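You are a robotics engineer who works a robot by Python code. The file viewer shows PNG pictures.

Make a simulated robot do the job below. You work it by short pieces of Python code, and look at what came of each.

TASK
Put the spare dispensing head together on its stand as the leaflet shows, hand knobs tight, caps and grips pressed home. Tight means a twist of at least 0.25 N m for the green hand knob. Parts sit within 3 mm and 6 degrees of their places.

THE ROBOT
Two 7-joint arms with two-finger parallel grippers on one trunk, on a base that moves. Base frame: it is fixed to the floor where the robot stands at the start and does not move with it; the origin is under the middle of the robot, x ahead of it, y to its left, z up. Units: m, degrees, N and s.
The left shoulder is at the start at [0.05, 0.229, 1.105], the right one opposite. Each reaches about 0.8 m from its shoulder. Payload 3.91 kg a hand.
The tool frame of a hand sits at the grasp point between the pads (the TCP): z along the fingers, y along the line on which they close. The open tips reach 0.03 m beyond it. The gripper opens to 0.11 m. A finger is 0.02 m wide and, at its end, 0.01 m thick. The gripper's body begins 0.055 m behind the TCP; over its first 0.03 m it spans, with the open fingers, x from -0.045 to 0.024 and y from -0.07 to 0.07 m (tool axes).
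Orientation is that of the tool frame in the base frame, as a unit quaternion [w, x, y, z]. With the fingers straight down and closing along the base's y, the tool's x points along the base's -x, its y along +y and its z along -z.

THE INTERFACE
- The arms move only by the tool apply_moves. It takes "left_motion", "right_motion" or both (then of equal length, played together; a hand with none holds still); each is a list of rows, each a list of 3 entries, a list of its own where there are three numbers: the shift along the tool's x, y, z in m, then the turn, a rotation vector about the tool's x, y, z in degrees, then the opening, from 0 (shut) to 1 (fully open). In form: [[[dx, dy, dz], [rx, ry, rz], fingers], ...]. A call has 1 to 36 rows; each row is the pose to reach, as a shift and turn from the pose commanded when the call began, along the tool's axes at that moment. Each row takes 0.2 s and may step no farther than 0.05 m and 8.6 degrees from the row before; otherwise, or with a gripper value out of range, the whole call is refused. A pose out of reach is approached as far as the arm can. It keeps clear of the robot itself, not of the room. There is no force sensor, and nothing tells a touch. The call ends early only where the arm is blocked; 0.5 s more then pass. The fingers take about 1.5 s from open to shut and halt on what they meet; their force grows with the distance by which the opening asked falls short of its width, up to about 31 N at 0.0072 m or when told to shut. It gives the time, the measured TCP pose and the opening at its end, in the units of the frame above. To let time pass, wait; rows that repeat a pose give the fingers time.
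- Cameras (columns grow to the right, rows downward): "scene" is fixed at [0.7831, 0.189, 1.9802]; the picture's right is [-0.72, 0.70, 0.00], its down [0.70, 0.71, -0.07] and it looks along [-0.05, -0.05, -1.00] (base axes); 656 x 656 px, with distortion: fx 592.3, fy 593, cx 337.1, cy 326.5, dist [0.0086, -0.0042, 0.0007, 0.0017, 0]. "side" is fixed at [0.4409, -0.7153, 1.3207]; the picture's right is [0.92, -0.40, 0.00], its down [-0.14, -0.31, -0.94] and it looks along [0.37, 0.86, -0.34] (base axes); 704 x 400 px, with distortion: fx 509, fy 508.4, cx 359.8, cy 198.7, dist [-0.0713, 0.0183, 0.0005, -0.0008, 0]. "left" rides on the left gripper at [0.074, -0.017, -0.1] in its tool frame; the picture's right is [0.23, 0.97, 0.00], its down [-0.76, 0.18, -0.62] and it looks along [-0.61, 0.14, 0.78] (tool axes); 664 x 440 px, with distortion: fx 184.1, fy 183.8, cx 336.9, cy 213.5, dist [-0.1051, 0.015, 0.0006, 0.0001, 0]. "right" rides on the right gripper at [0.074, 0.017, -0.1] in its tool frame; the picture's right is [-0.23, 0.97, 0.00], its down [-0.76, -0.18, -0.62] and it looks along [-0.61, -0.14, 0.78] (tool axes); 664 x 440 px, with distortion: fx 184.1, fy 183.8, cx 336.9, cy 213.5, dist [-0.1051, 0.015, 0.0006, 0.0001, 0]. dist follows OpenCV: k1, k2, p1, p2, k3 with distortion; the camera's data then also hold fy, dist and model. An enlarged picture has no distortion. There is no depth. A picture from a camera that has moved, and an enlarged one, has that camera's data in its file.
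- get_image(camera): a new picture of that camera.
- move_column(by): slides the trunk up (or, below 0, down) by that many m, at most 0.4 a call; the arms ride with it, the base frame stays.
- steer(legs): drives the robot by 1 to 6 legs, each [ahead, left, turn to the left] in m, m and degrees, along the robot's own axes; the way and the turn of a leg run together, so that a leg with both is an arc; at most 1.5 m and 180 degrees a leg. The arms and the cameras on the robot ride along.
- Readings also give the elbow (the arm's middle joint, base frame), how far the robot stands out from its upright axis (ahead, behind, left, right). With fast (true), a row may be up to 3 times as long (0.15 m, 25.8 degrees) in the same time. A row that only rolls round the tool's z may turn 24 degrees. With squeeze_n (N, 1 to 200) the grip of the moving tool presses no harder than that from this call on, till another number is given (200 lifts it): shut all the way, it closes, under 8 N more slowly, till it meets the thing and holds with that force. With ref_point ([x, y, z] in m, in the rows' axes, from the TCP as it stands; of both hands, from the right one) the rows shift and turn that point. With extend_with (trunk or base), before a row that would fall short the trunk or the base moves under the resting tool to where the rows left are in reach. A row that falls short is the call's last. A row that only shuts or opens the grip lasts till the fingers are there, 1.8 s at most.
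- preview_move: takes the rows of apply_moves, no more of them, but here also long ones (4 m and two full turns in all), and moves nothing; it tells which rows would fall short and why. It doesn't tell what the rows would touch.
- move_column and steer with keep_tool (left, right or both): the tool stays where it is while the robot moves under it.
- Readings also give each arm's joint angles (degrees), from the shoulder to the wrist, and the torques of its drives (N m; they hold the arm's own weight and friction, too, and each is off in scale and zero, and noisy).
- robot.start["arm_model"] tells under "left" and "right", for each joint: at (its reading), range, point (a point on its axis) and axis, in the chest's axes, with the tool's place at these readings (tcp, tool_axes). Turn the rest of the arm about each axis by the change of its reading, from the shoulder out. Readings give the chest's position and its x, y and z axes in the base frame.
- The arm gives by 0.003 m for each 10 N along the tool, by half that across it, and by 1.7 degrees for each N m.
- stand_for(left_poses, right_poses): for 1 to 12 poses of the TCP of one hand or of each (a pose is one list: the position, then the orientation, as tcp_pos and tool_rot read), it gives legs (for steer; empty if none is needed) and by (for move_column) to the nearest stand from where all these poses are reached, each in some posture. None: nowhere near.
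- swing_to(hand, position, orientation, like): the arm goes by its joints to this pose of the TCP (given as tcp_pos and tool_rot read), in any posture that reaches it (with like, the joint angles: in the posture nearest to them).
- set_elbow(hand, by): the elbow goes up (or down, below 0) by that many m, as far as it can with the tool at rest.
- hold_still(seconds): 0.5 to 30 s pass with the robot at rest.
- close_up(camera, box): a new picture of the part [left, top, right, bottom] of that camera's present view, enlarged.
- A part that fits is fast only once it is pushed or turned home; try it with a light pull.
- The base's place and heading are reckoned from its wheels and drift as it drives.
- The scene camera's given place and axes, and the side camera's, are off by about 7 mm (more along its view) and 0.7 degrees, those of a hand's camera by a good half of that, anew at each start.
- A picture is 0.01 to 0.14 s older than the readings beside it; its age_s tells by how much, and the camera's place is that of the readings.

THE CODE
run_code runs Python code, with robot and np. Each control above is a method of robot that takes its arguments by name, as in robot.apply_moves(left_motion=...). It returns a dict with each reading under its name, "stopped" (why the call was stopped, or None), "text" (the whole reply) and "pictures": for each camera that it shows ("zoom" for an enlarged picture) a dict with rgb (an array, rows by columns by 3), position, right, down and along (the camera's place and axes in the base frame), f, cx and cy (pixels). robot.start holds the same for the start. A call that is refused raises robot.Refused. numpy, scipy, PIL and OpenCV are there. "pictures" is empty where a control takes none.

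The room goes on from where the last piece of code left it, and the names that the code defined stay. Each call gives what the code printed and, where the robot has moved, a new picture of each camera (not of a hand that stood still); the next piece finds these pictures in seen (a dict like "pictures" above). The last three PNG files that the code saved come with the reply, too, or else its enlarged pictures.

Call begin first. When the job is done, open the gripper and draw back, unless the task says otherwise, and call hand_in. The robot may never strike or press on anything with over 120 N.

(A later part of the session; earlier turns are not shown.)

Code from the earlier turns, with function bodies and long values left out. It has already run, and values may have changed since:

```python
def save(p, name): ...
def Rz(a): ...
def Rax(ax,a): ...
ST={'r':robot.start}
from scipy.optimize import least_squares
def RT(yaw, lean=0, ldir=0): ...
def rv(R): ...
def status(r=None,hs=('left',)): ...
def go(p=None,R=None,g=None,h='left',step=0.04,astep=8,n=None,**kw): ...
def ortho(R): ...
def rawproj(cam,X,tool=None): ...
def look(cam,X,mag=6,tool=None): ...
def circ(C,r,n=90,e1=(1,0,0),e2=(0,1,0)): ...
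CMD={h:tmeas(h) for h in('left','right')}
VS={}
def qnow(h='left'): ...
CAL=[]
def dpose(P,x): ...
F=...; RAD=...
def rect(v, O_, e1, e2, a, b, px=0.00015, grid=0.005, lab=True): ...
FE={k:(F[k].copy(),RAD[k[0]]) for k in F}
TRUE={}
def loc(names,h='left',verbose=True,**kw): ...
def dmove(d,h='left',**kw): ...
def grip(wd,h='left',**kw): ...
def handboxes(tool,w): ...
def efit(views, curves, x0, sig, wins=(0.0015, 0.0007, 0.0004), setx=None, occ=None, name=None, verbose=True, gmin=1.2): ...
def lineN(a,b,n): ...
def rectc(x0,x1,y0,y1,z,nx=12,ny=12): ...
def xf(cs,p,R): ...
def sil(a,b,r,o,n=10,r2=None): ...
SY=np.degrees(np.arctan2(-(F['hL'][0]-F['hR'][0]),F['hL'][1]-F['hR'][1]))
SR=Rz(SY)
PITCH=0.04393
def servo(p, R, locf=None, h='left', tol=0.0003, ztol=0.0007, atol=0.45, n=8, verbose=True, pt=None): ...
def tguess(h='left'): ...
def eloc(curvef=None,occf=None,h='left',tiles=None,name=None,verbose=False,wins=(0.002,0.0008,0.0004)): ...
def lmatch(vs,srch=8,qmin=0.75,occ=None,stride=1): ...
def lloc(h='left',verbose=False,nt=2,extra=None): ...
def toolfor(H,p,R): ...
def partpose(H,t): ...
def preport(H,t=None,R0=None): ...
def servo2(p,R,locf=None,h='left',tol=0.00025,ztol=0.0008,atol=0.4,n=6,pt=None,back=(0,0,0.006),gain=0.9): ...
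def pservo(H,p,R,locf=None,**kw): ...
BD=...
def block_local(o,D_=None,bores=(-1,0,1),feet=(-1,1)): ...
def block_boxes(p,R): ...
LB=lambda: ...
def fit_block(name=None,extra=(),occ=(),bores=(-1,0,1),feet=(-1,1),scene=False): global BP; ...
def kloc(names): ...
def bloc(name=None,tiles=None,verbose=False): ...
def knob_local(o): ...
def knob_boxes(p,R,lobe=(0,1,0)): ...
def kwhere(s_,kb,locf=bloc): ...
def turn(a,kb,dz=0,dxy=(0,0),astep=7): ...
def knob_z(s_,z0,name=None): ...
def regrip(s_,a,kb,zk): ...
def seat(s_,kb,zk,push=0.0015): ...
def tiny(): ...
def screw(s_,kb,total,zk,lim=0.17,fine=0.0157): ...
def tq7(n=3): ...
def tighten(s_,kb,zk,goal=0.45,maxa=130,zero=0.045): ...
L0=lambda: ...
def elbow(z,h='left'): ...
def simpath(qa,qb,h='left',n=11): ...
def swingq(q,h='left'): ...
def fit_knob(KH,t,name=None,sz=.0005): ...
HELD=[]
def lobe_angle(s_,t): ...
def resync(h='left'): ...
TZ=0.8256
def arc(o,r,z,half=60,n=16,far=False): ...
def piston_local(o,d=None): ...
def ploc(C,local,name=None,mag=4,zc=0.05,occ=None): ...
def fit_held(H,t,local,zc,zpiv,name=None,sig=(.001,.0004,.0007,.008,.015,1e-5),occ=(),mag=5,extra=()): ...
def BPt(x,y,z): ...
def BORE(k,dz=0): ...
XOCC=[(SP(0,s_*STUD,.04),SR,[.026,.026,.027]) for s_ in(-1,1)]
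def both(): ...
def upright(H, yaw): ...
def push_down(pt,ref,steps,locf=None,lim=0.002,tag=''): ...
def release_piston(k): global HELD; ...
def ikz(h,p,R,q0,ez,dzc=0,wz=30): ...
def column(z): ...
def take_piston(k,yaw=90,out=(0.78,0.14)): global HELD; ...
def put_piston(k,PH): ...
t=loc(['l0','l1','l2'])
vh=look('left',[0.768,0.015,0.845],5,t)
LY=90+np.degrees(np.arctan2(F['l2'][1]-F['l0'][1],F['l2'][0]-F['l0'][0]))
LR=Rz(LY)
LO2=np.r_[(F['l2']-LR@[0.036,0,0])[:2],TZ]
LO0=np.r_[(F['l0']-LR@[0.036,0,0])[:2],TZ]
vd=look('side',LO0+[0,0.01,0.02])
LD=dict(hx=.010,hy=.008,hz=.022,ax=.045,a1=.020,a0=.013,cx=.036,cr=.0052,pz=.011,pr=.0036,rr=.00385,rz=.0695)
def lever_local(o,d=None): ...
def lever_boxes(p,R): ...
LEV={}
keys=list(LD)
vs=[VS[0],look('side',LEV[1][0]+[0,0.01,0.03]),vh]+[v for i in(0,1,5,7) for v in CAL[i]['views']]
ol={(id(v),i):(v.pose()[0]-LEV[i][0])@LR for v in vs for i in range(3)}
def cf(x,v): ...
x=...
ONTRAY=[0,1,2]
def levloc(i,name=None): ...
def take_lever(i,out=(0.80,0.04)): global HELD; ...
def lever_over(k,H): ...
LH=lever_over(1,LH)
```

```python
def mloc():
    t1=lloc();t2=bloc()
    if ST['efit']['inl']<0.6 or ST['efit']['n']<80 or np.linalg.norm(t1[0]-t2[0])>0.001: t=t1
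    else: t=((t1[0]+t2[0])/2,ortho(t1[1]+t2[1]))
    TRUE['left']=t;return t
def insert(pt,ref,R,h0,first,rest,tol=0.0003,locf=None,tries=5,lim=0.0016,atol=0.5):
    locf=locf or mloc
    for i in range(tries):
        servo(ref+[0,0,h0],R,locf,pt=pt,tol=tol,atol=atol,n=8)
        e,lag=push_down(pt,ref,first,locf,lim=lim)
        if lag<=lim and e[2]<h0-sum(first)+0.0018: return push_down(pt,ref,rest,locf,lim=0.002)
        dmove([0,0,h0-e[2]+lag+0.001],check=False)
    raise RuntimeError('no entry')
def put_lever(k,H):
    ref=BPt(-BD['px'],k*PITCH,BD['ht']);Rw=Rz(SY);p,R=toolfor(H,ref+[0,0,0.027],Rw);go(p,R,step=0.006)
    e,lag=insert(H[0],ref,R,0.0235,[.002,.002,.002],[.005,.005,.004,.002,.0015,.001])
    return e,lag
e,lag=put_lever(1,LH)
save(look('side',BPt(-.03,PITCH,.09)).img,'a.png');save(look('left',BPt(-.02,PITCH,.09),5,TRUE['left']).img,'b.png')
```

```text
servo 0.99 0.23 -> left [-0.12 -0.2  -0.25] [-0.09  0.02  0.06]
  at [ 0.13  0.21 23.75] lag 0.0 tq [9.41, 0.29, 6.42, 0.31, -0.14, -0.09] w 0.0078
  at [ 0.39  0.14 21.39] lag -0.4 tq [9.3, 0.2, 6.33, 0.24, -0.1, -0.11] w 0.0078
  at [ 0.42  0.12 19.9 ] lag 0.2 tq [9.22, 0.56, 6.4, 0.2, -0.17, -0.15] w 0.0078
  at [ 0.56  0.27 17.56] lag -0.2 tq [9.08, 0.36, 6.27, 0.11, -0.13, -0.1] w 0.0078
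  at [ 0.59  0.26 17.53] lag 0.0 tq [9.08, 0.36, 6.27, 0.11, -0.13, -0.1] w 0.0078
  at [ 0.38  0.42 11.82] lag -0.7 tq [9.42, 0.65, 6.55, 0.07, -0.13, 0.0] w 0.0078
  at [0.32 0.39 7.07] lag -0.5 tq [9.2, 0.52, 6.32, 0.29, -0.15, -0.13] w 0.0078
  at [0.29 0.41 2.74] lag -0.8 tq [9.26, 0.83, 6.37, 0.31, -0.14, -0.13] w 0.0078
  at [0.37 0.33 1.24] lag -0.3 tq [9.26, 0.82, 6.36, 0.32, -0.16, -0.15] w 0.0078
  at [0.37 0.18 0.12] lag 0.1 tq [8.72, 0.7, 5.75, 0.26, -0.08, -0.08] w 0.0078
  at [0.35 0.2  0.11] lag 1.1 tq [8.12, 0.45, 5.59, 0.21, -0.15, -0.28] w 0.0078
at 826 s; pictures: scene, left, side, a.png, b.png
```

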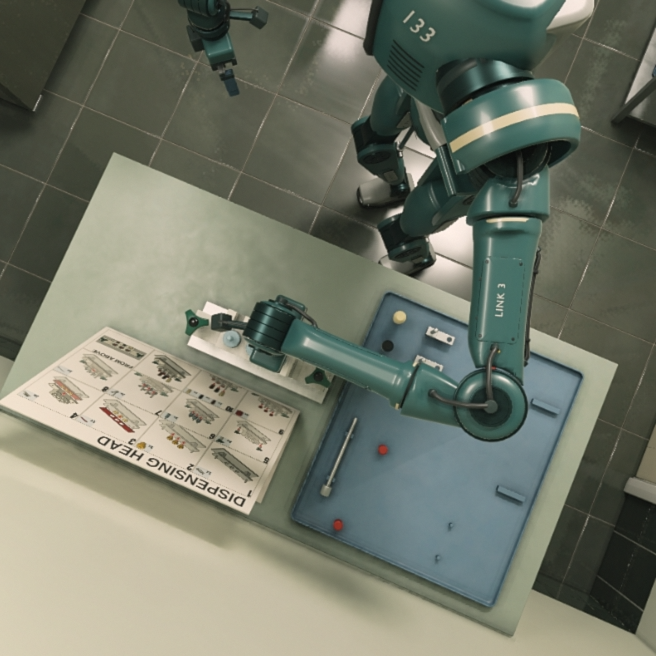

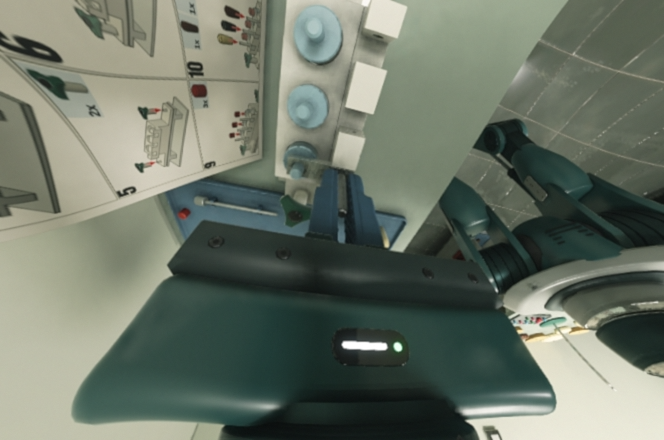

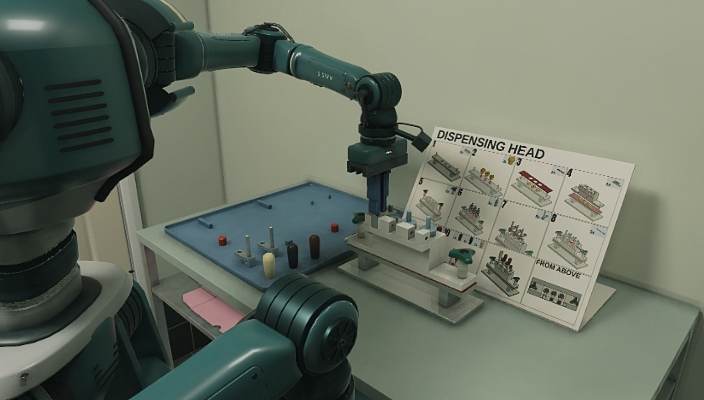

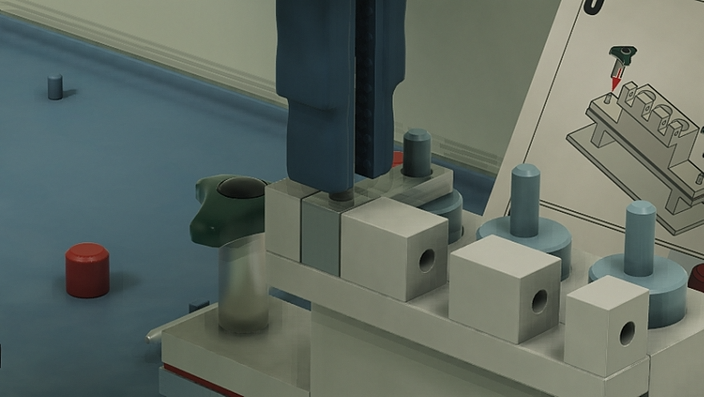

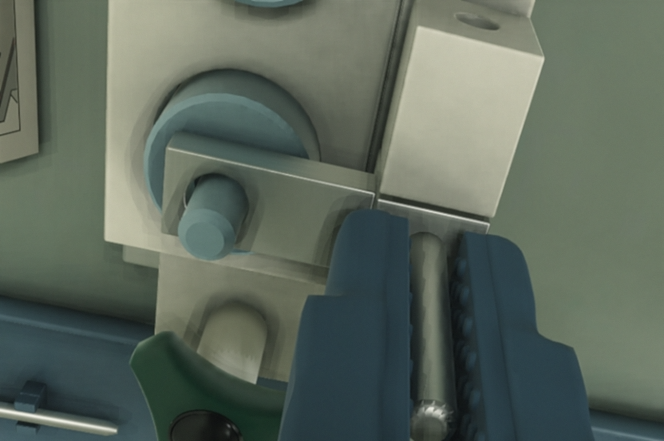

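```python
LEVON={}
def lever_top(o):
    d=LD;hx,hy,hz,ax,a1=[d[k] for k in('hx','hy','hz','ax','a1')]
    return [lineN((-hx,-hy,hz),(-hx,hy,hz),8),lineN((hx,-hy,hz),(hx,hy,hz),8),lineN((ax,-hy,a1),(ax,hy,a1),8)]+[lineN((hx+.002,s_*hy,a1),(ax,s_*hy,a1),14) for s_ in(-1,1)]+sil((0,0,hz+.002),(0,0,d['rz']-.002),d['rr'],o,20)
def meas_lever(k,t,name=None):
    p0=(BPt(-BD['px'],k*PITCH,BD['ht']),SR);vs=[look('left',p0[0]+[0.015,0,.03],5,t),look('side',p0[0]+[0.01,0,.03])];w=ST['r']['left_gripper_width']
    B=handboxes(t,w)+lever_boxes(*p0)+[(BORE(j,0.022),SR,[.005,.005,.013]) for j in(-1,0,1)]
    x=efit(vs,lambda x,v:xf(lever_top((v.pose()[0]-p0[0])@SR),*dpose(p0,x)),np.zeros(6),[.001,.001,.0002,.004,.006,.02],wins=(.001,.0005,.0004),occ=lambda x,v:B,name=name)
    LEVON[k]=dpose(p0,x)
def release_lever(k):
    global HELD
    dmove([0,0,0.0008],check=False);grip(0.018);HELD=[];dmove([0,0,0.05],step=0.01)
    XOCC.append((BPt(-BD['px'],k*PITCH,BD['ht']+.046),SR,[.0045,.0045,.025]));XOCC.append((BPt(-.018,k*PITCH,BD['ht']+.016),SR,[.028,.0075,.005]))
    meas_lever(k,mloc(),'b.png')
release_lever(1)
dmove([0,0,0.02]);go([0.79,-0.05,1.05]);go([0.77,0.02,0.96],RT(180))
LH=take_lever(1);LH=lever_over(0,LH)
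e,lag=put_lever(0,LH);assert abs(e[2])<0.0008
release_lever(0)
```

```text
efit n 145 inl 0.78 x [ 0.2   0.04 -0.06 -4.21  0.19  3.5 ] sd [0.04 0.08 0.04 1.73 0.86 1.82]
left t 835.5 p [ 0.7118 -0.0033  0.9456] err mm [ 2.9 -2.5  1. ] deg [ 0.23 -0.04  0.08] w 0.0219 
   q [89.5, 121.9, -119.4, 132.4, -111.0, 68.4, 65.5] tq [-1.08, 1.0, 4.86, 2.03, 0.0, 0.05, 0.07] chz 1.2614 elb [0.58 0.24 1.25]
{'n': 173, 'inl': 0.6589595375722543, 'sd': array([0.0001, 0.0001, 0.0001, 0.001 , 0.0012, 0.0005])}
 servo 1.47 0.48 -> left [-0.12 -0.46  0.11] [-0.14 -0.03 -0.12]
 servo 0.97/0.21 0.12/0.22 0.44/0.17 0.90/0.22 0.55/0.23 0.82/0.21 -> left [-0.07  0.81  0.05] [-0.17 -0.09 -0.08]
{'n': 143, 'inl': 0.7202797202797203, 'sd': array([0.0001, 0.    , 0.0001, 0.0008, 0.0011, 0.0006])}
w 0.0075
[0.     0.0001 0.059 ]
left t 855.9 p [ 0.7811 -0.2858  1.0434] err mm [ 0.8  0.5 -3.4] deg [-0.15 -0.15 -0.  ] w 0.0075 
   q [96.7, 65.4, -104.2, 107.2, -90.1, 81.5, 2.3] tq [10.9, -0.46, 6.41, 0.07, -0.15, -0.09, 0.15] chz 1.2684 elb [0.77 0.01 1.28]
 l-b [-0.06 -0.37  0.3 ] [ 0.19 -0.04  0.03] 0.8429319371727748
efit n 181 inl 0.36 x [  0.07   0.33  -1.38 -10.14   9.43  22.76] sd [0.15 0.09 0.06 2.25 3.92 2.25]
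[-0.6   0.42 -1.36]
 servo 0.75 0.23 -> left [ 0.01  0.23 -0.69] [ 0.02 -0.17  0.37]
  at [-0.   -0.23 24.2 ] lag 0.0 tq [10.88, -0.1, 6.26, 0.01, -0.16, -0.12] w 0.0075
  at [-0.29 -0.53 21.6 ] lag -0.6 tq [10.9, -0.6, 6.5, 0.24, -0.08, -0.05] w 0.0075
  at [-0.83 -0.08 19.66] lag -0.5 tq [11.08, 0.19, 6.36, 0.34, -0.1, 0.02] w 0.0075
  at [-0.79 -0.14 19.48] lag 1.3 tq [10.17, -0.9, 5.26, -0.25, -0.12, -0.35] w 0.0075
 servo 0.84 0.22 -> left [-0.01 -0.22 -0.2 ] [ 0.07 -0.18  0.37]
  at [ 0.03  0.24 23.71] lag 0.0 tq [11.81, 0.09, 6.66, -0.03, -0.02, 0.03] w 0.0075
  at [-0.01  1.08 22.04] lag 0.3 tq [10.73, -0.65, 6.67, -0.25, -0.06, -0.03] w 0.0075
  at [ 0.2   0.59 20.58] lag 0.9 tq [10.83, -0.63, 6.5, 0.0, -0.15, -0.12] w 0.0075
  at [ 0.17  0.48 19.61] lag 1.9 tq [9.52, -0.78, 5.33, -0.26, -0.14, -0.13] w 0.0075
 resisting
 servo 0.66 0.68 0.98 0.44 0.51 0.22 -> left [ 0.22  0.   -0.02] [-0.07 -0.11 -0.18]
  at [-0.23 -0.   23.51] lag 0.0 tq [11.86, -0.61, 6.85, 0.08, -0.07, 0.06] w 0.0075
  at [-0.27 -0.33 21.75] lag 0.2 tq [11.15, -0.61, 6.58, 0.08, -0.13, -0.08] w 0.0075
  at [ 0.24  0.49 19.64] lag 0.1 tq [10.78, -0.52, 6.48, -0.13, -0.01, 0.1] w 0.0075
  at [ 0.22  0.55 19.5 ] lag 2.0 tq [9.09, -0.76, 5.0, -0.02, -0.08, -0.2] w 0.0075
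 resisting
 servo 1.19 0.97 0.41 0.59 0.40 0.42 0.43 0.44 0.82 -> left [ 0.8  -0.17  0.16] [-0.   -0.09 -0.15]
  at [-0.81  0.2  23.33] lag 0.0 tq [10.81, 0.21, 6.45, 0.38, -0.11, -0.06] w 0.0075
  at [-0.74  0.35 21.84] lag 0.5 tq [10.65, -0.51, 6.4, 0.04, -0.14, -0.14] w 0.0075
  at [-0.78  0.32 19.61] lag 0.3 tq [11.23, -0.52, 6.37, -0.27, -0.1, 0.1] w 0.0075
  at [-0.79  0.33 19.56] lag 2.2 tq [9.59, -0.56, 5.59, -0.03, -0.14, -0.12] w 0.0075
 resisting
 servo 1.10 0.66 0.65 0.24 -> left [ 0.07 -0.23  0.6 ] [-0.   -0.1  -0.14]
  at [-0.06  0.21 22.89] lag 0.0 tq [11.62, 0.63, 6.49, 0.28, -0.17, 0.03] w 0.0075
  at [ 0.04  0.34 21.66] lag 0.8 tq [10.66, -0.47, 6.54, -0.07, -0.15, -0.13] w 0.0075
  at [ 0.46 -0.68 19.56] lag 0.7 tq [11.13, 0.52, 6.16, 0.59, -0.09, -0.03] w 0.0075
  at [ 0.37 -0.57 19.55] lag 2.7 tq [8.66, -0.18, 4.69, 0.14, -0.01, 0.06] w 0.0075
 resisting
Traceback (most recent call last):
  File "code96", line 19, in <module>
    e,lag=put_lever(0,LH);assert abs(e[2])<0.0008
          ~~~~~~~~~^^^^^^
  File "code95", line 17, in put_lever
    e,lag=insert(H[0],ref,R,0.0235,[.002,.002,.002],[.005,.005,.004,.002,.0015,.001])
          ~~~~~~^^^^^^^^^^^^^^^^^^^^^^^^^^^^^^^^^^^^^^^^^^^^^^^^^^^^^^^^^^^^^^^^^^^^^
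  File "code95", line 14, in insert
    raise RuntimeError('no entry')
RuntimeError: no entry
at 876 s; pictures: scene, left, side, b.png, a.png
```

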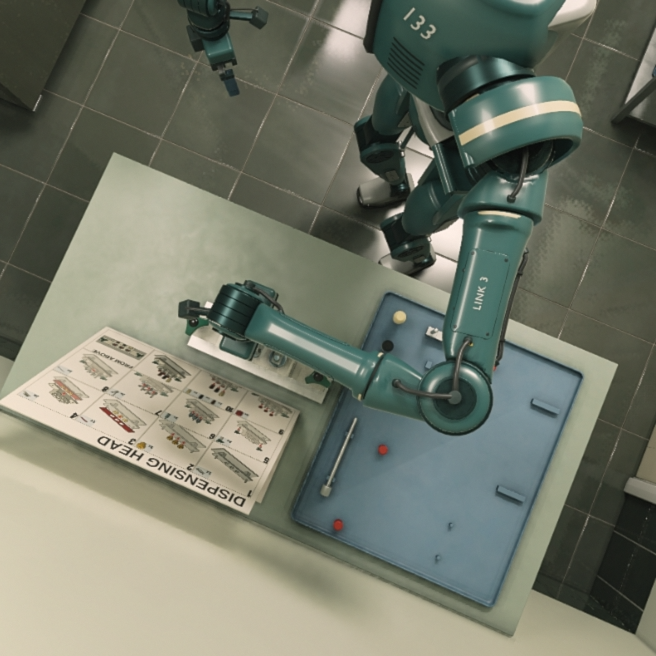

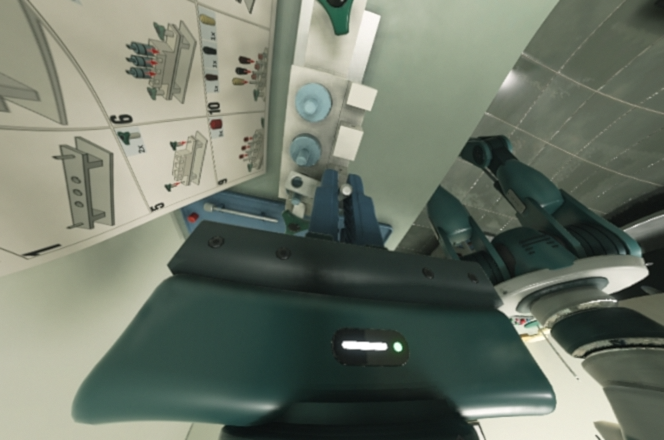

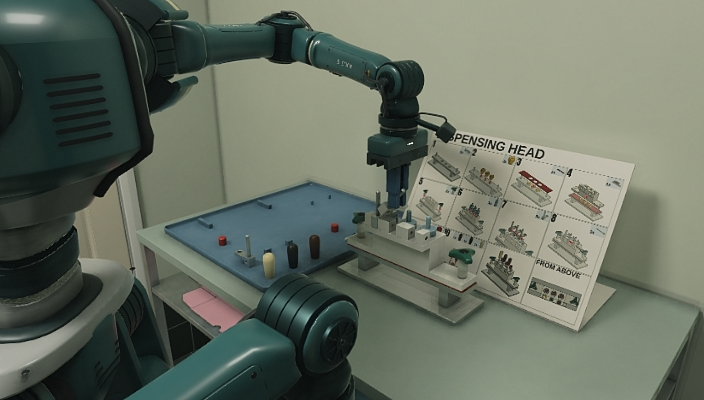

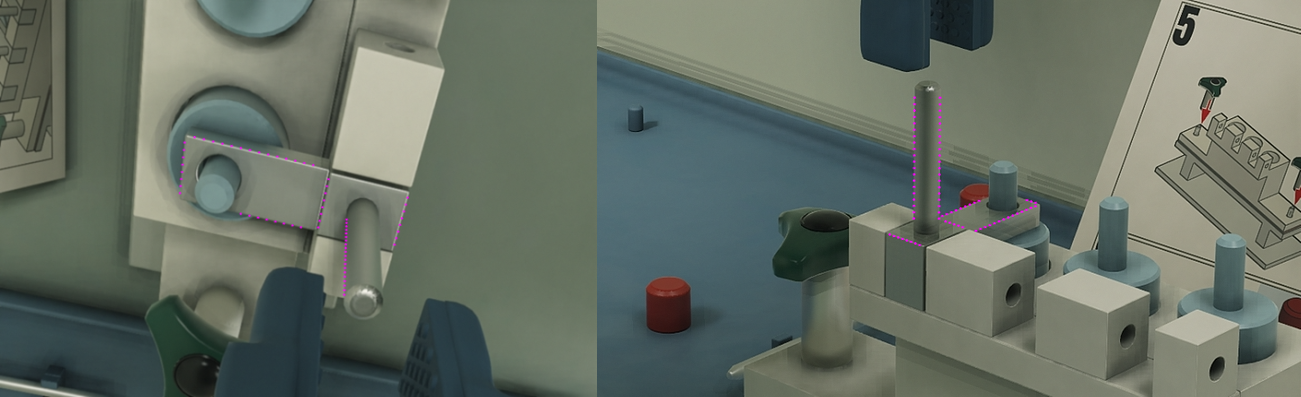

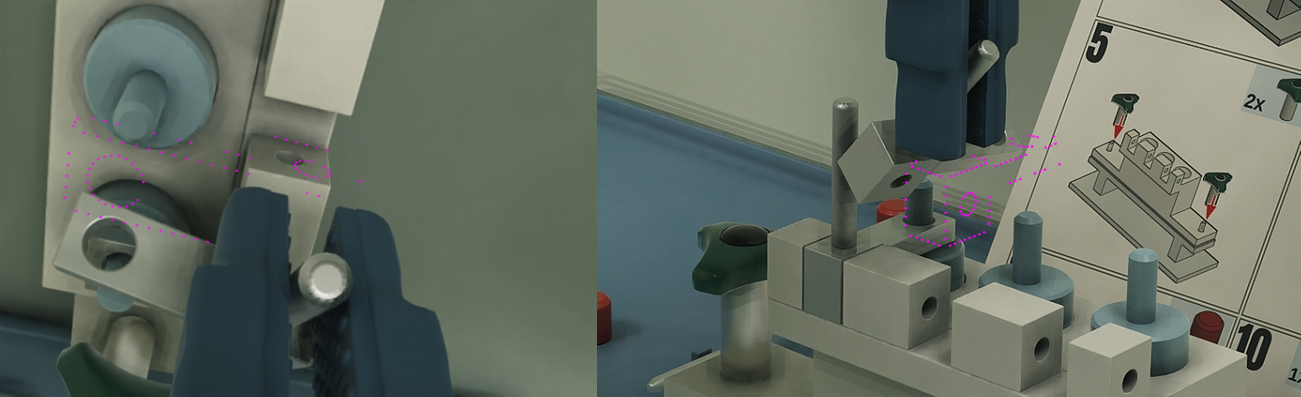

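```python
dmove([0,-0.005,0.015],step=0.005);dmove([0,-0.01,0.06],step=0.015);status()
t=lloc()
vd=look('side',t[0]+[0,0.01,-0.04]);save(vd.img,'a.png');vh=look('left',t[0]+[0.01,0.01,-0.035],4,t);save(vh.img,'c.png')
p0=(BPt(-BD['px'],PITCH,BD['ht']),SR);v=look('side',p0[0]+[0.01,0,.03])
x=efit([v],lambda x,v:xf(lever_top((v.pose()[0]-p0[0])@SR),*dpose(p0,x)),np.zeros(6),[.001,.001,.0002,.004,.006,.02],wins=(.001,.0005,.0004),occ=lambda x,v:lever_boxes(*p0),name='b.png')
```

```text
left t 878.5 p [ 0.7801 -0.3021  1.1051] err mm [-1.6  0.2  0.1] deg [-0.03  0.05  0.09] w 0.0075 
   q [99.6, 62.4, -97.8, 104.6, -86.2, 90.2, 4.3] tq [11.77, -1.06, 6.68, 0.13, -0.04, 0.06, 0.14] chz 1.2727 elb [ 0.77 -0.    1.3 ]
efit n 89 inl 0.78 x [-0.04 -0.49  0.01 -2.28 -1.73 17.04] sd [0.33 0.31 0.18 2.03 1.38 2.94]
at 878 s; pictures: scene, left, side, a.png, c.png, b.png
```

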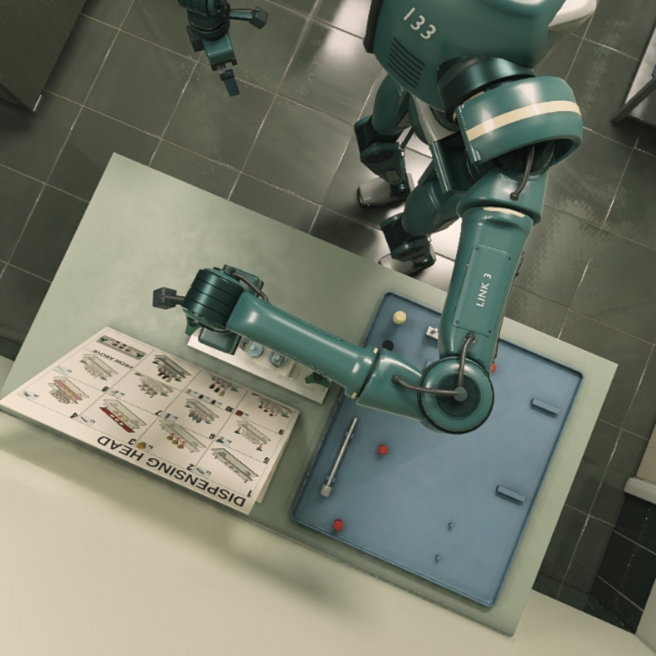

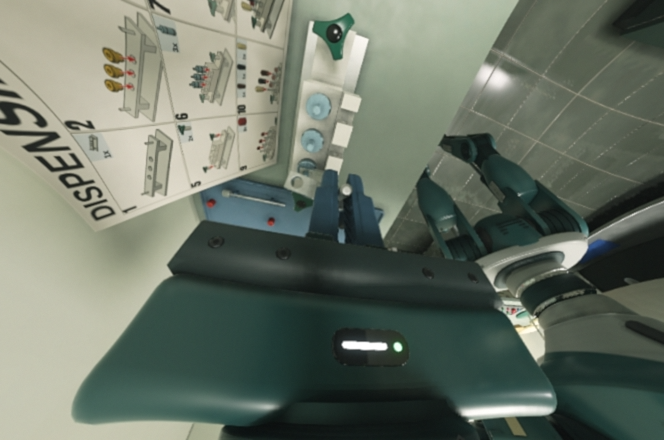

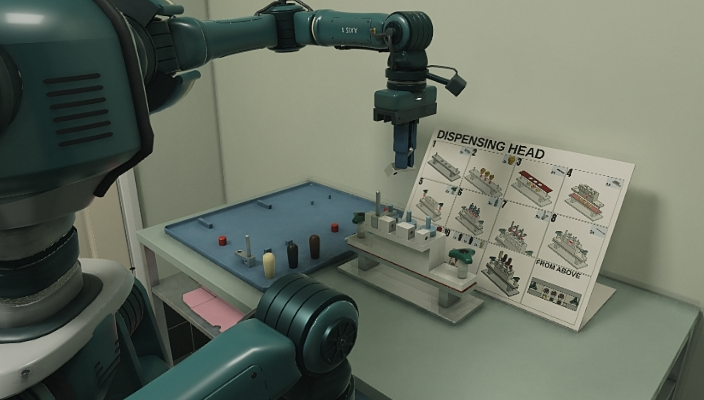

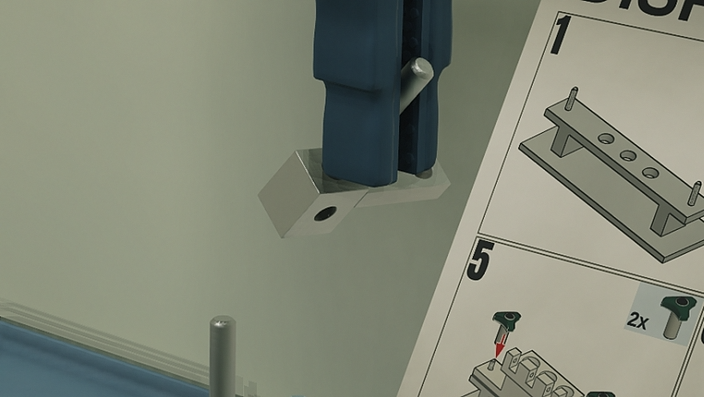

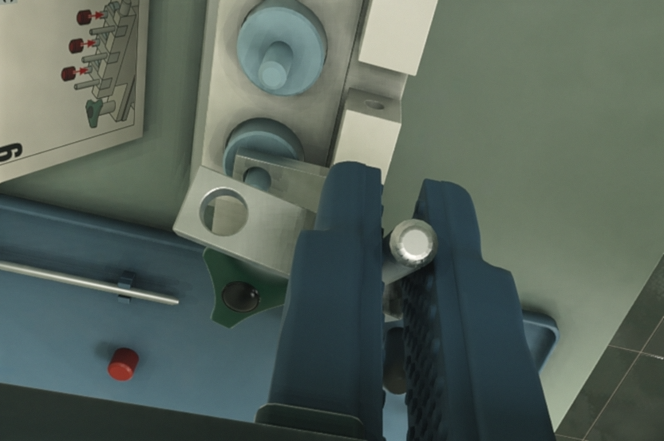

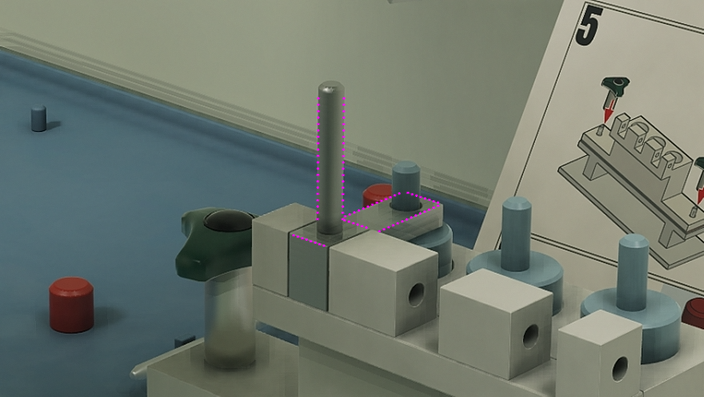

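```python
d=LD
cor=[(vh,(412,242),(0,0,d['rz'])),(vd,(421,66),(0,0,d['rz'])),(vh,(223,211),(d['cx'],0,d['a1'])),(vd,(325,213),(0,-d['hy'],d['pz'])),(vd,(258,199),(-d['hx'],d['hy'],0)),(vd,(282,238),(-d['hx'],-d['hy'],0)),(vd,(296,150),(-d['hx'],d['hy'],d['hz'])),(vd,(321,192),(-d['hx'],-d['hy'],d['hz'])),(vh,(202,165),(d['ax'],-d['hy'],d['a1'])),(vh,(172,231),(d['ax'],d['hy'],d['a1']))]
p0=(t[0]+[0,0.025,-0.045],Rax([1,0,0],40))
def f(x):
    p,R=dpose(p0,x);return np.concatenate([v.proj(p+R@np.array(X))-q for v,q,X in cor])
s=least_squares(f,np.zeros(6),x_scale=1e-3);print(np.round(s.fun,1));pw=dpose(p0,s.x)
LH=(t[1].T@(pw[0]-t[0]),t[1].T@pw[1])
LH=fit_held(LH,t,lever_local,0.02,0.045,'a.png',sig=(.001,.0004,.001,.01,.015,.03),occ=lever_boxes(*pw));print(LH,rv(partpose(LH,t)[1]))
for nm,p,Rw in [('holder2',LEV[2][0],LR),('holder2 up',LEV[2][0]+[0,0,.1],LR),('block',BPt(-BD['px'],0,.07),SR)]:
    pt_,Rt_=toolfor(LH,p,Rw);print(nm,pt_,Rt_[:,2],ikz('left',pt_,Rt_,qnow(),1.25),'cam',pt_+Rt_@[.085,-.017,-.1],'tip',[np.round((pt_+Rt_@[a,0,.03])[2]-p[2],4) for a in(-.01,.01)])
```

```text
[ 0.5  0.7  2.1 -1.4  1.3  0.9  0.9  1.  -2.  -2.9 -0.9  2.  -0.9 -0.3 -0.1  2.  -3.3 -1.3  0.8 -0.8]
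efit n 162 inl 0.72 x [ -0.06  -0.13   0.21  -3.01 -11.48  10.72] sd [0.05 0.05 0.04 1.08 1.38 1.34]
(array([-0.0305,  0.0003,  0.0492]), array([[ 0.141 , -0.7493,  0.647 ],
       [-0.9816, -0.1909, -0.0072],
       [ 0.1289, -0.6341, -0.7625]])) [40.7297  4.3915 -8.0279]
holder2 [ 0.7604 -0.0017  0.8828] [ 0.6321  0.1383 -0.7625] (array([ -63.,  115.,   -9.,  128., -161.,   67.,  161.]), 43.5, array([0.76, 0.04, 1.31])) cam [0.7572 0.014  1.0142] tip [np.float64(0.0279), np.float64(0.0408)]
holder2 up [ 0.7604 -0.0017  0.9828] [ 0.6321  0.1383 -0.7625] (array([  83.,  117., -124.,  141., -161.,   72.,  108.]), 18.6, array([0.6 , 0.23, 1.28])) cam [0.7572 0.014  1.1142] tip [np.float64(0.0279), np.float64(0.0408)]
block [ 0.7786 -0.2778  1.0051] [ 0.1364 -0.6325 -0.7625] (array([  41.,   87.,  -65.,  122., -117.,   32.,   16.]), 0.0, array([0.72, 0.12, 1.25])) cam [ 0.7943 -0.2746  1.1364] tip [np.float64(0.0279), np.float64(0.0408)]
at 878 s; pictures: a.png
```

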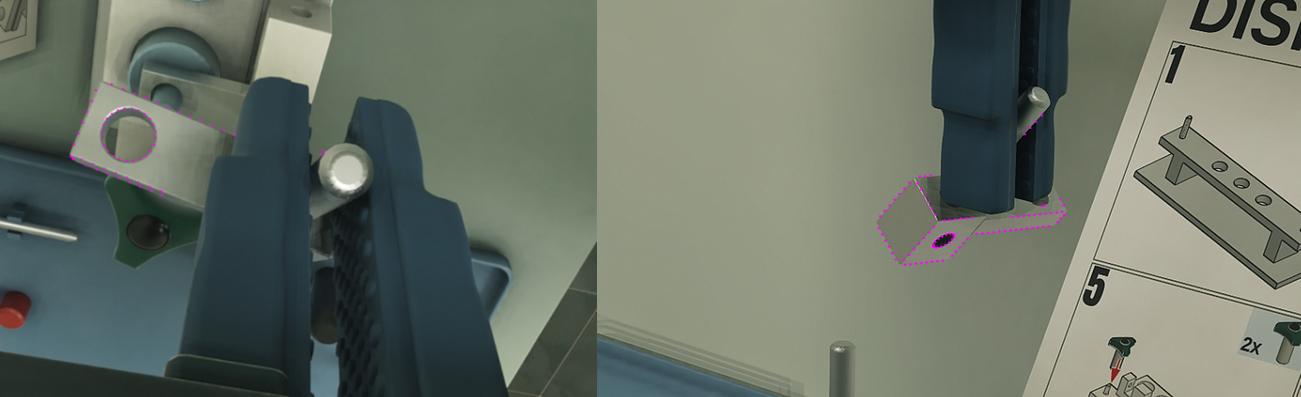

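```python
vp=look('scene',[0.768,0.018,0.84]);vq=look('side',[0.768,0.018,0.835])
HELD=[]
go([0.78,-0.30,1.13]);go([0.80,-0.03,1.12]);
R0w=np.eye(3);go(*toolfor(LH,[0.80,0.05,0.98],R0w),step=0.03);status()
go(*toolfor(LH,[0.7512,0.0175,0.90],R0w),step=0.02);status()
vq=look('side',[0.768,0.018,0.85]);save(vq.img,'a.png')
vp=look('scene',[0.74,0.018,0.84]);save(rect(vp,[0.74,0.0175,0.8384],[1,0,0],[0,1,0],(-.05,.05),(-.025,.025),0.00015),'b.png')
```

```text
left t 882.7 p [0.7973 0.0598 1.0395] err mm [-1.   1.3  2.3] deg [ 0.19 -0.22 -0.1 ] w 0.0075 
   q [118.1, 144.6, -107.4, 106.5, -75.5, 78.3, -66.9] tq [-3.47, -5.43, 6.49, 1.77, 0.71, -0.31, 0.13] chz 1.278 elb [0.48 0.23 1.16]
left t 884.2 p [0.7496 0.0256 0.9599] err mm [ 0.1 -0.3  2.7] deg [ 0.16 -0.19 -0.01] w 0.0075 
   q [103.0, 144.2, -124.0, 113.2, -70.2, 51.5, -74.1] tq [-3.22, -2.5, 5.3, 1.88, 0.41, -0.31, 0.17] chz 1.2759 elb [0.46 0.25 1.21]
at 884 s; pictures: scene, left, side, a.png, b.png
```

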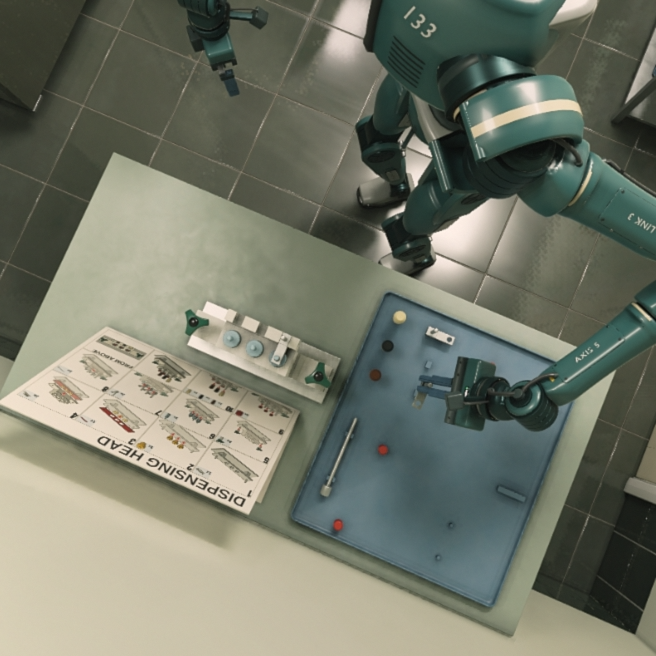

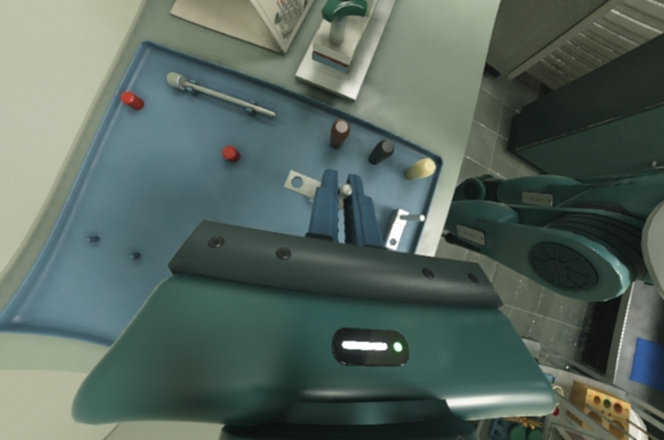

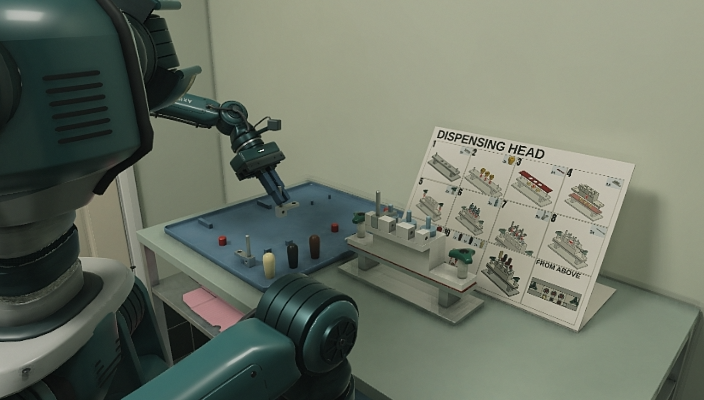

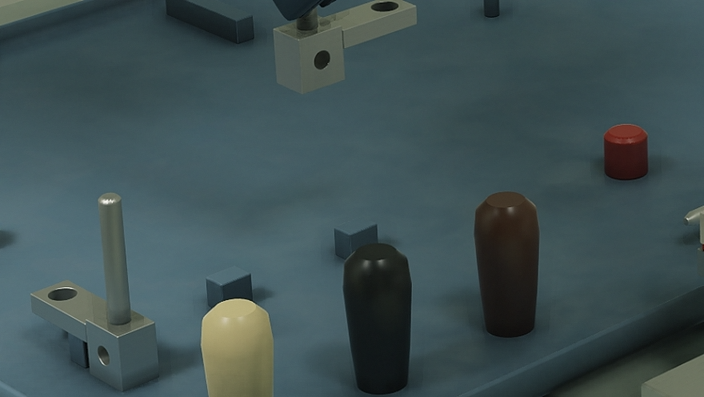

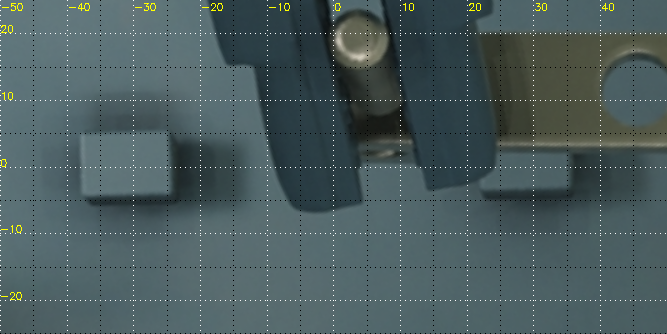

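```python
resync()
tgt=np.array([0.7475,0.019,TZ])
go(*toolfor(LH,tgt+[0,0,0.02],R0w),step=0.012);status()
def side_fit(pw,name=None):
    vs=[look('side',pw[0]+[0.01,0,.02]),look('scene',pw[0]+[0.01,0,.02])];t=tguess()
    x=efit(vs,lambda x,v:xf(lever_local((v.pose()[0]-pw[0])@pw[1]),*dpose(pw,x)),np.zeros(6),[.001]*3+[.005]*3,wins=(.002,.001,.0005),occ=lambda x,v:lever_boxes(*pw)+handboxes(t,ST['r']['left_gripper_width']),name=name);return dpose(pw,x)
pw=side_fit(partpose(LH,tguess()),'a.png');print(pw[0],rv(pw[1]))
assert ST['efit']['inl']>0.45
dmove(tgt+[0,0,0.002]-pw[0],step=0.005);pw=side_fit(partpose(LH,tguess()));print(pw[0],rv(pw[1]))
dmove([0,0,TZ-0.0003-pw[0][2]],check=False);pw=side_fit(partpose(LH,tguess()),'b.png');print(pw[0],rv(pw[1]));status()
```

```text
left t 885.7 p [0.7462 0.0287 0.9013] err mm [ 0.4  1.3 -1.5] deg [ 0.1  -0.11 -0.04] w 0.0075 
   q [103.5, 138.4, -136.8, 105.7, -63.7, 40.7, -84.6] tq [-3.81, -2.32, 5.55, 2.36, 0.35, -0.21, 0.13] chz 1.277 elb [0.49 0.25 1.21]
efit n 232 inl 0.75 x [-0.77 -1.64 -0.08 -4.57 -1.63 -5.86] sd [0.03 0.04 0.03 1.7  0.91 1.  ]
[0.7473 0.0196 0.8441] [-0.1658 -0.2034 -0.3763]
efit n 237 inl 0.69 x [ 0.1  -0.36 -0.31  4.81 -5.16 -4.49] sd [0.03 0.05 0.03 1.56 0.98 1.05]
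[0.7478 0.0191 0.8269] [ 0.381  -0.5873 -0.3395]
efit n 238 inl 0.71 x [ 0.94 -1.89  0.14  7.24 -9.26 -3.77] sd [0.03 0.05 0.03 1.44 0.9  1.11]
[0.7477 0.0189 0.8257] [ 0.3853 -0.6543 -0.3685]
left t 887.4 p [0.7449 0.0284 0.8827] err mm [-1.1  1.6 -2. ] deg [-0.03 -0.12 -0.15] w 0.0075 
   q [104.3, 136.0, -141.0, 103.1, -60.3, 37.6, -88.3] tq [-2.7, -2.43, 5.08, 1.84, 0.39, -0.18, 0.14] chz 1.2768 elb [0.51 0.25 1.21]
at 887 s; pictures: scene, left, side, a.png, b.png
```

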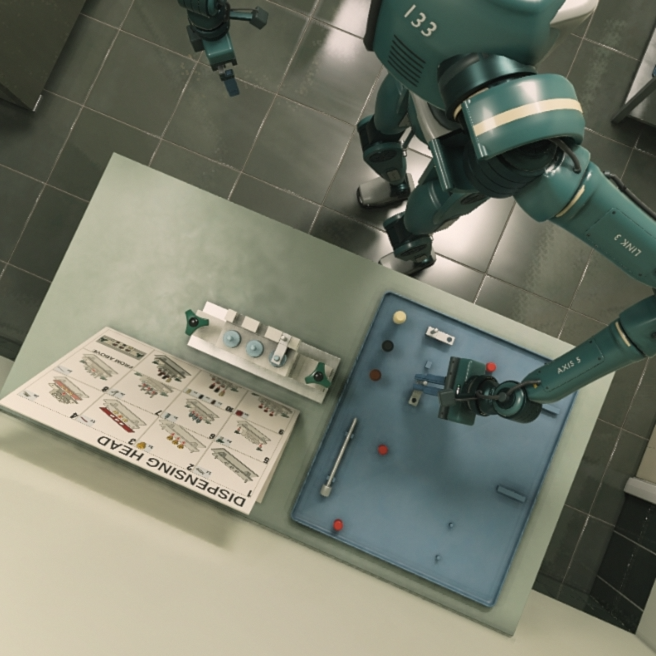

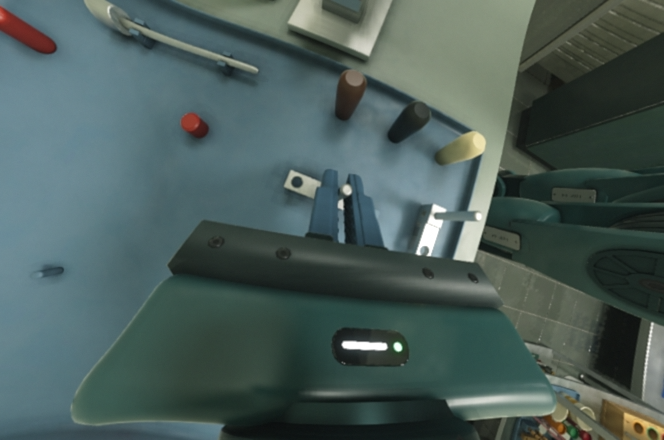

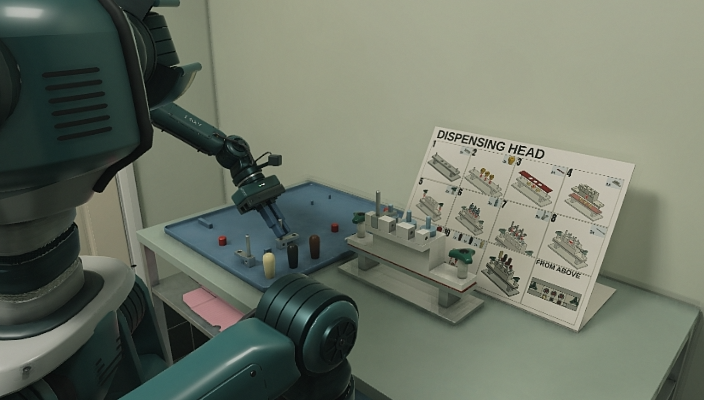

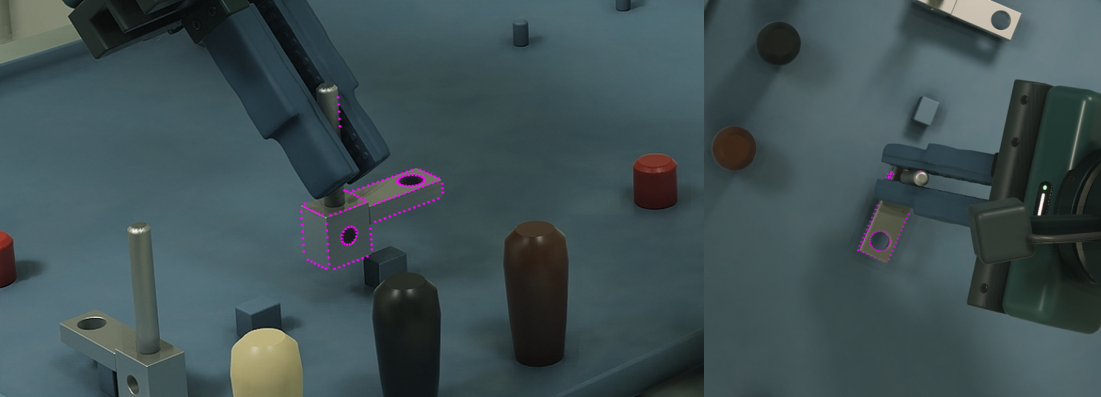

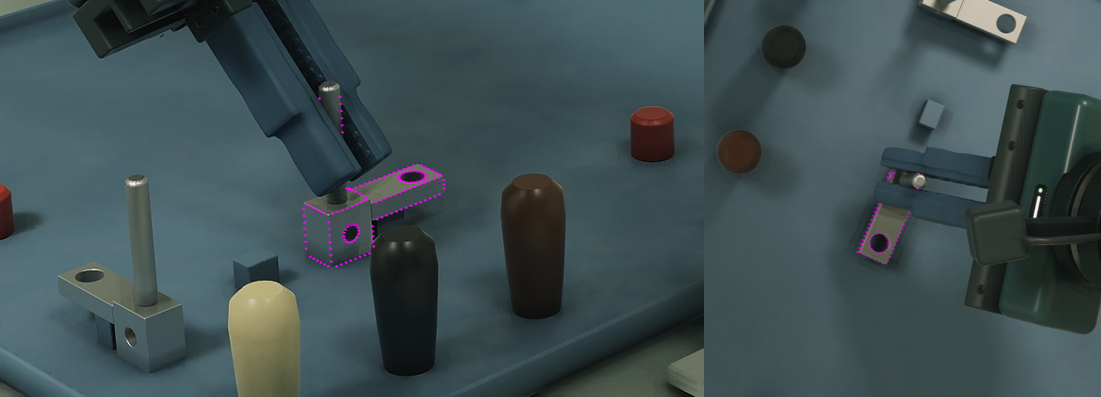

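```python
grip(0.022);p,R=CMD['left'];go(p-R[:,2]*0.05,step=0.01);dmove([0,0,0.03])
go([0.78,0.04,0.97],RT(90));pw=side_fit((np.r_[pw[0][:2],TZ],np.eye(3)));print(pw[0],rv(pw[1]))
yl=rv(pw[1])[2];LEV[1]=(np.r_[pw[0][:2],TZ],Rz(yl));ONTRAY=[0,1]
def levloc(i,name=None):
    t0=tguess();q,_=rawproj('left',LEV[i][0]+LEV[i][1]@[.015,0,0.02],t0);bw,bh=664/4,440/4;x0=np.clip(q[0,0]-bw/2,0,664-bw);y0=np.clip(q[0,1]-bh/2,0,440-bh)
    return eloc(lambda o:sum([xf(lever_local((o-LEV[j][0])@LEV[j][1]),*LEV[j]) for j in ONTRAY],[]),lambda:sum([lever_boxes(*LEV[j]) for j in ONTRAY],[]),tiles=[[x0,y0,x0+bw,y0+bh]],name=name)
def take_lever(i,out=(0.80,0.04)):
    global HELD
    C,Rl=LEV[i];R=RT(rv(Rl)[2]+90);G=C+[0,0,0.029+0.03];L=lambda:levloc(i)
    go(G+[0,0,0.06],R,g=0.022/.11,step=0.02);status();t=L();print(ST['efit']);CMD['left']=(t[0].copy(),CMD['left'][1]);assert ST['efit']['inl']>0.5
    go(G+[0,0,0.05],R,check=False);servo(G+[0,0,0.05],R,L,tol=0.0008,ztol=.0015,n=3)
    dmove([0,0,-0.05],step=0.01);tg=servo2(G,R,L,tol=0.0005,ztol=0.001,n=5,back=(0,0,.004));print(ST['efit']);assert ST['efit']['inl']>0.5
    w=grip(0,squeeze_n=7);w=grip(0,squeeze_n=200);print('w',w);assert 0.005<w<0.009
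    H=(tg[1].T@(C-tg[0]),tg[1].T@Rl);H=(H[0]*[1,0,1]+[0,0.00015,0],H[1]);print(H[0])
    dmove([0,0,0.02],step=0.006);dmove([0,0,0.06],step=0.02);ONTRAY.remove(i);go([out[0],out[1],1.0]);HELD=[([0,-0.0175,.048],[.009,.029,.012])]
    return H
def lever_over(k,H):
    go([0.80,-0.03,1.115],RT(90));elbow(1.27);go(*toolfor(H,BPt(-BD['px'],k*PITCH,0.07+0.105),SR));t=lloc();CMD['left']=(t[0].copy(),CMD['left'][1])
    go(*toolfor(H,BPt(-BD['px'],k*PITCH,0.07+0.105),SR));go(*toolfor(H,BPt(-BD['px'],k*PITCH,0.07+0.04),SR),step=0.015);status()
    t=mloc();p0=partpose(H,t)
    H=fit_held(H,t,lever_local,0.012,0.045,'a.png',sig=(.001,.0004,.001,.006,.015,.03),occ=lever_boxes(*p0)+XOCC);print(np.round(rv(SR.T@partpose(H,t)[1]),2));assert ST['efit']['inl']>0.65;return H
LH=take_lever(1);LH=lever_over(0,LH)
```

```text
efit n 318 inl 0.63 x [-0.01  0.   -0.05  4.43 -0.36 -3.49] sd [0.03 0.04 0.03 1.31 0.76 1.05]
[0.7477 0.0189 0.8256] [ 0.2537 -0.0207 -0.1999]
left t 893.0 p [0.747  0.0207 0.9434] err mm [-0.7  1.9 -1.2] deg [-0.13 -0.22  0.13] w 0.0225 
   q [45.9, 113.4, -93.4, 122.8, -101.5, 43.5, -26.2] tq [1.09, 7.4, 4.11, 0.39, 0.03, 0.02, 0.07] chz 1.2828 elb [0.64 0.2  1.35]
WARN loc {'n': 185, 'inl': 0.827027027027027, 'sd': array([0.0001, 0.0001, 0.0001, 0.0011, 0.0006, 0.0004])} [-0.0001 -0.0027  0.001  -0.001  -0.0005 -0.001 ]
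{'n': 185, 'inl': 0.827027027027027, 'sd': array([0.0001, 0.0001, 0.0001, 0.0011, 0.0006, 0.0004])}
 servo 1.26 0.03 -> left [0.   0.03 0.77] [0.21 0.18 0.02]
 servo 0.35/0.24 0.68/0.24 0.88/0.26 1.20/0.28 0.96/0.24 0.83/0.22 -> left [-0.46  0.68 -0.2 ] [0.18 0.13 0.01]
{'n': 136, 'inl': 0.8382352941176471, 'sd': array([0.    , 0.0001, 0.0001, 0.0012, 0.0009, 0.0008])}
w 0.0077
[-0.0009  0.0001  0.0592]
left t 914.0 p [ 0.7809 -0.2882  1.0448] err mm [ 0.5 -1.2 -2.2] deg [-0.01  0.    0.24] w 0.0077 
   q [82.3, 65.2, -89.3, 106.2, -95.0, 84.6, 2.1] tq [11.27, 1.2, 6.72, 0.6, -0.07, -0.06, 0.14] chz 1.2841 elb [0.77 0.01 1.27]
efit n 238 inl 0.81 x [ 0.26 -0.02 -0.33 -2.12  8.02  1.23] sd [0.08 0.04 0.04 1.05 2.49 0.97]
[-0.43  0.17  0.04]
at 914 s; pictures: scene, left, side, a.png
```

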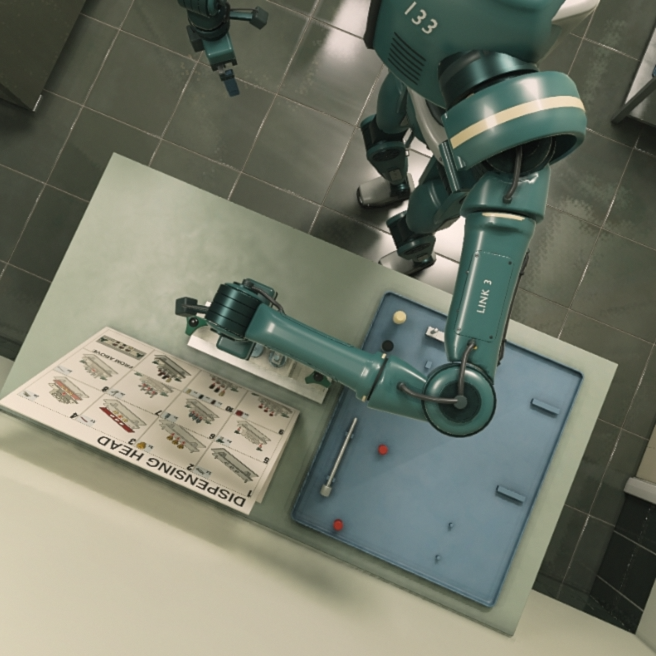

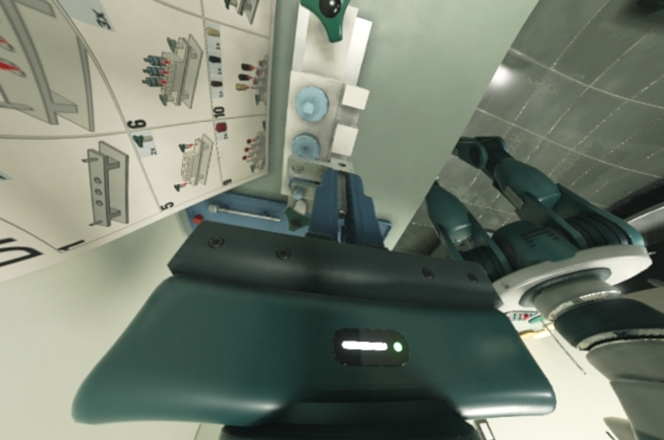

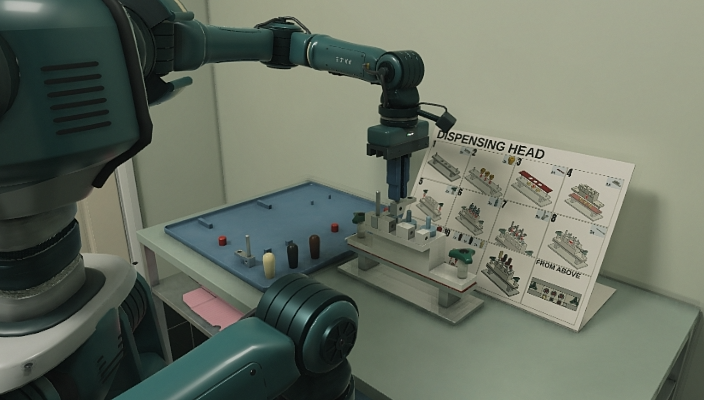

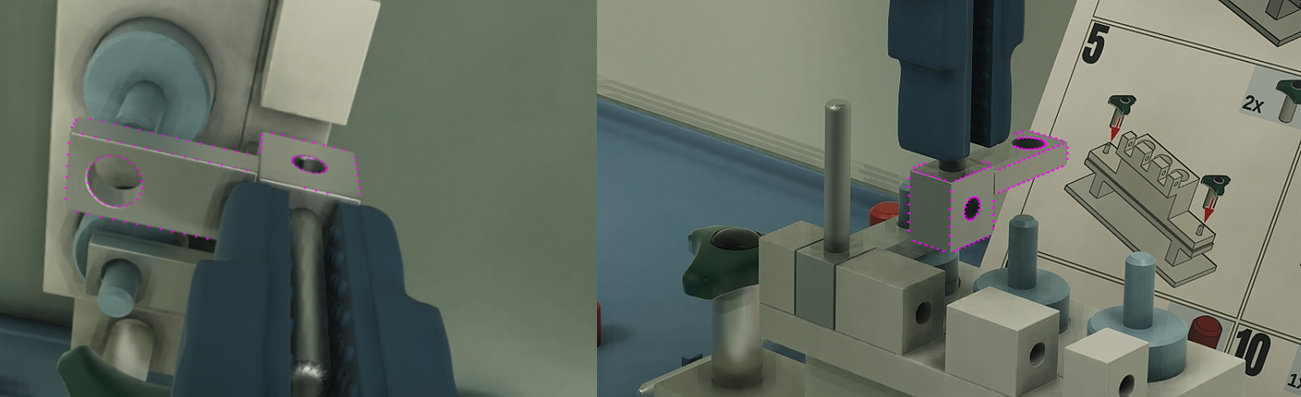

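```python
import inspect
status()
```

```text
left t 914.0 p [ 0.7809 -0.2882  1.0448] err mm [ 0.5 -1.2 -2.2] deg [-0.01  0.    0.24] w 0.0077 
   q [82.3, 65.2, -89.3, 106.2, -95.0, 84.6, 2.1] tq [11.27, 1.2, 6.72, 0.6, -0.07, -0.06, 0.14] chz 1.2841 elb [0.77 0.01 1.27]
at 914 s; pictures: none, as the robot has not moved
```

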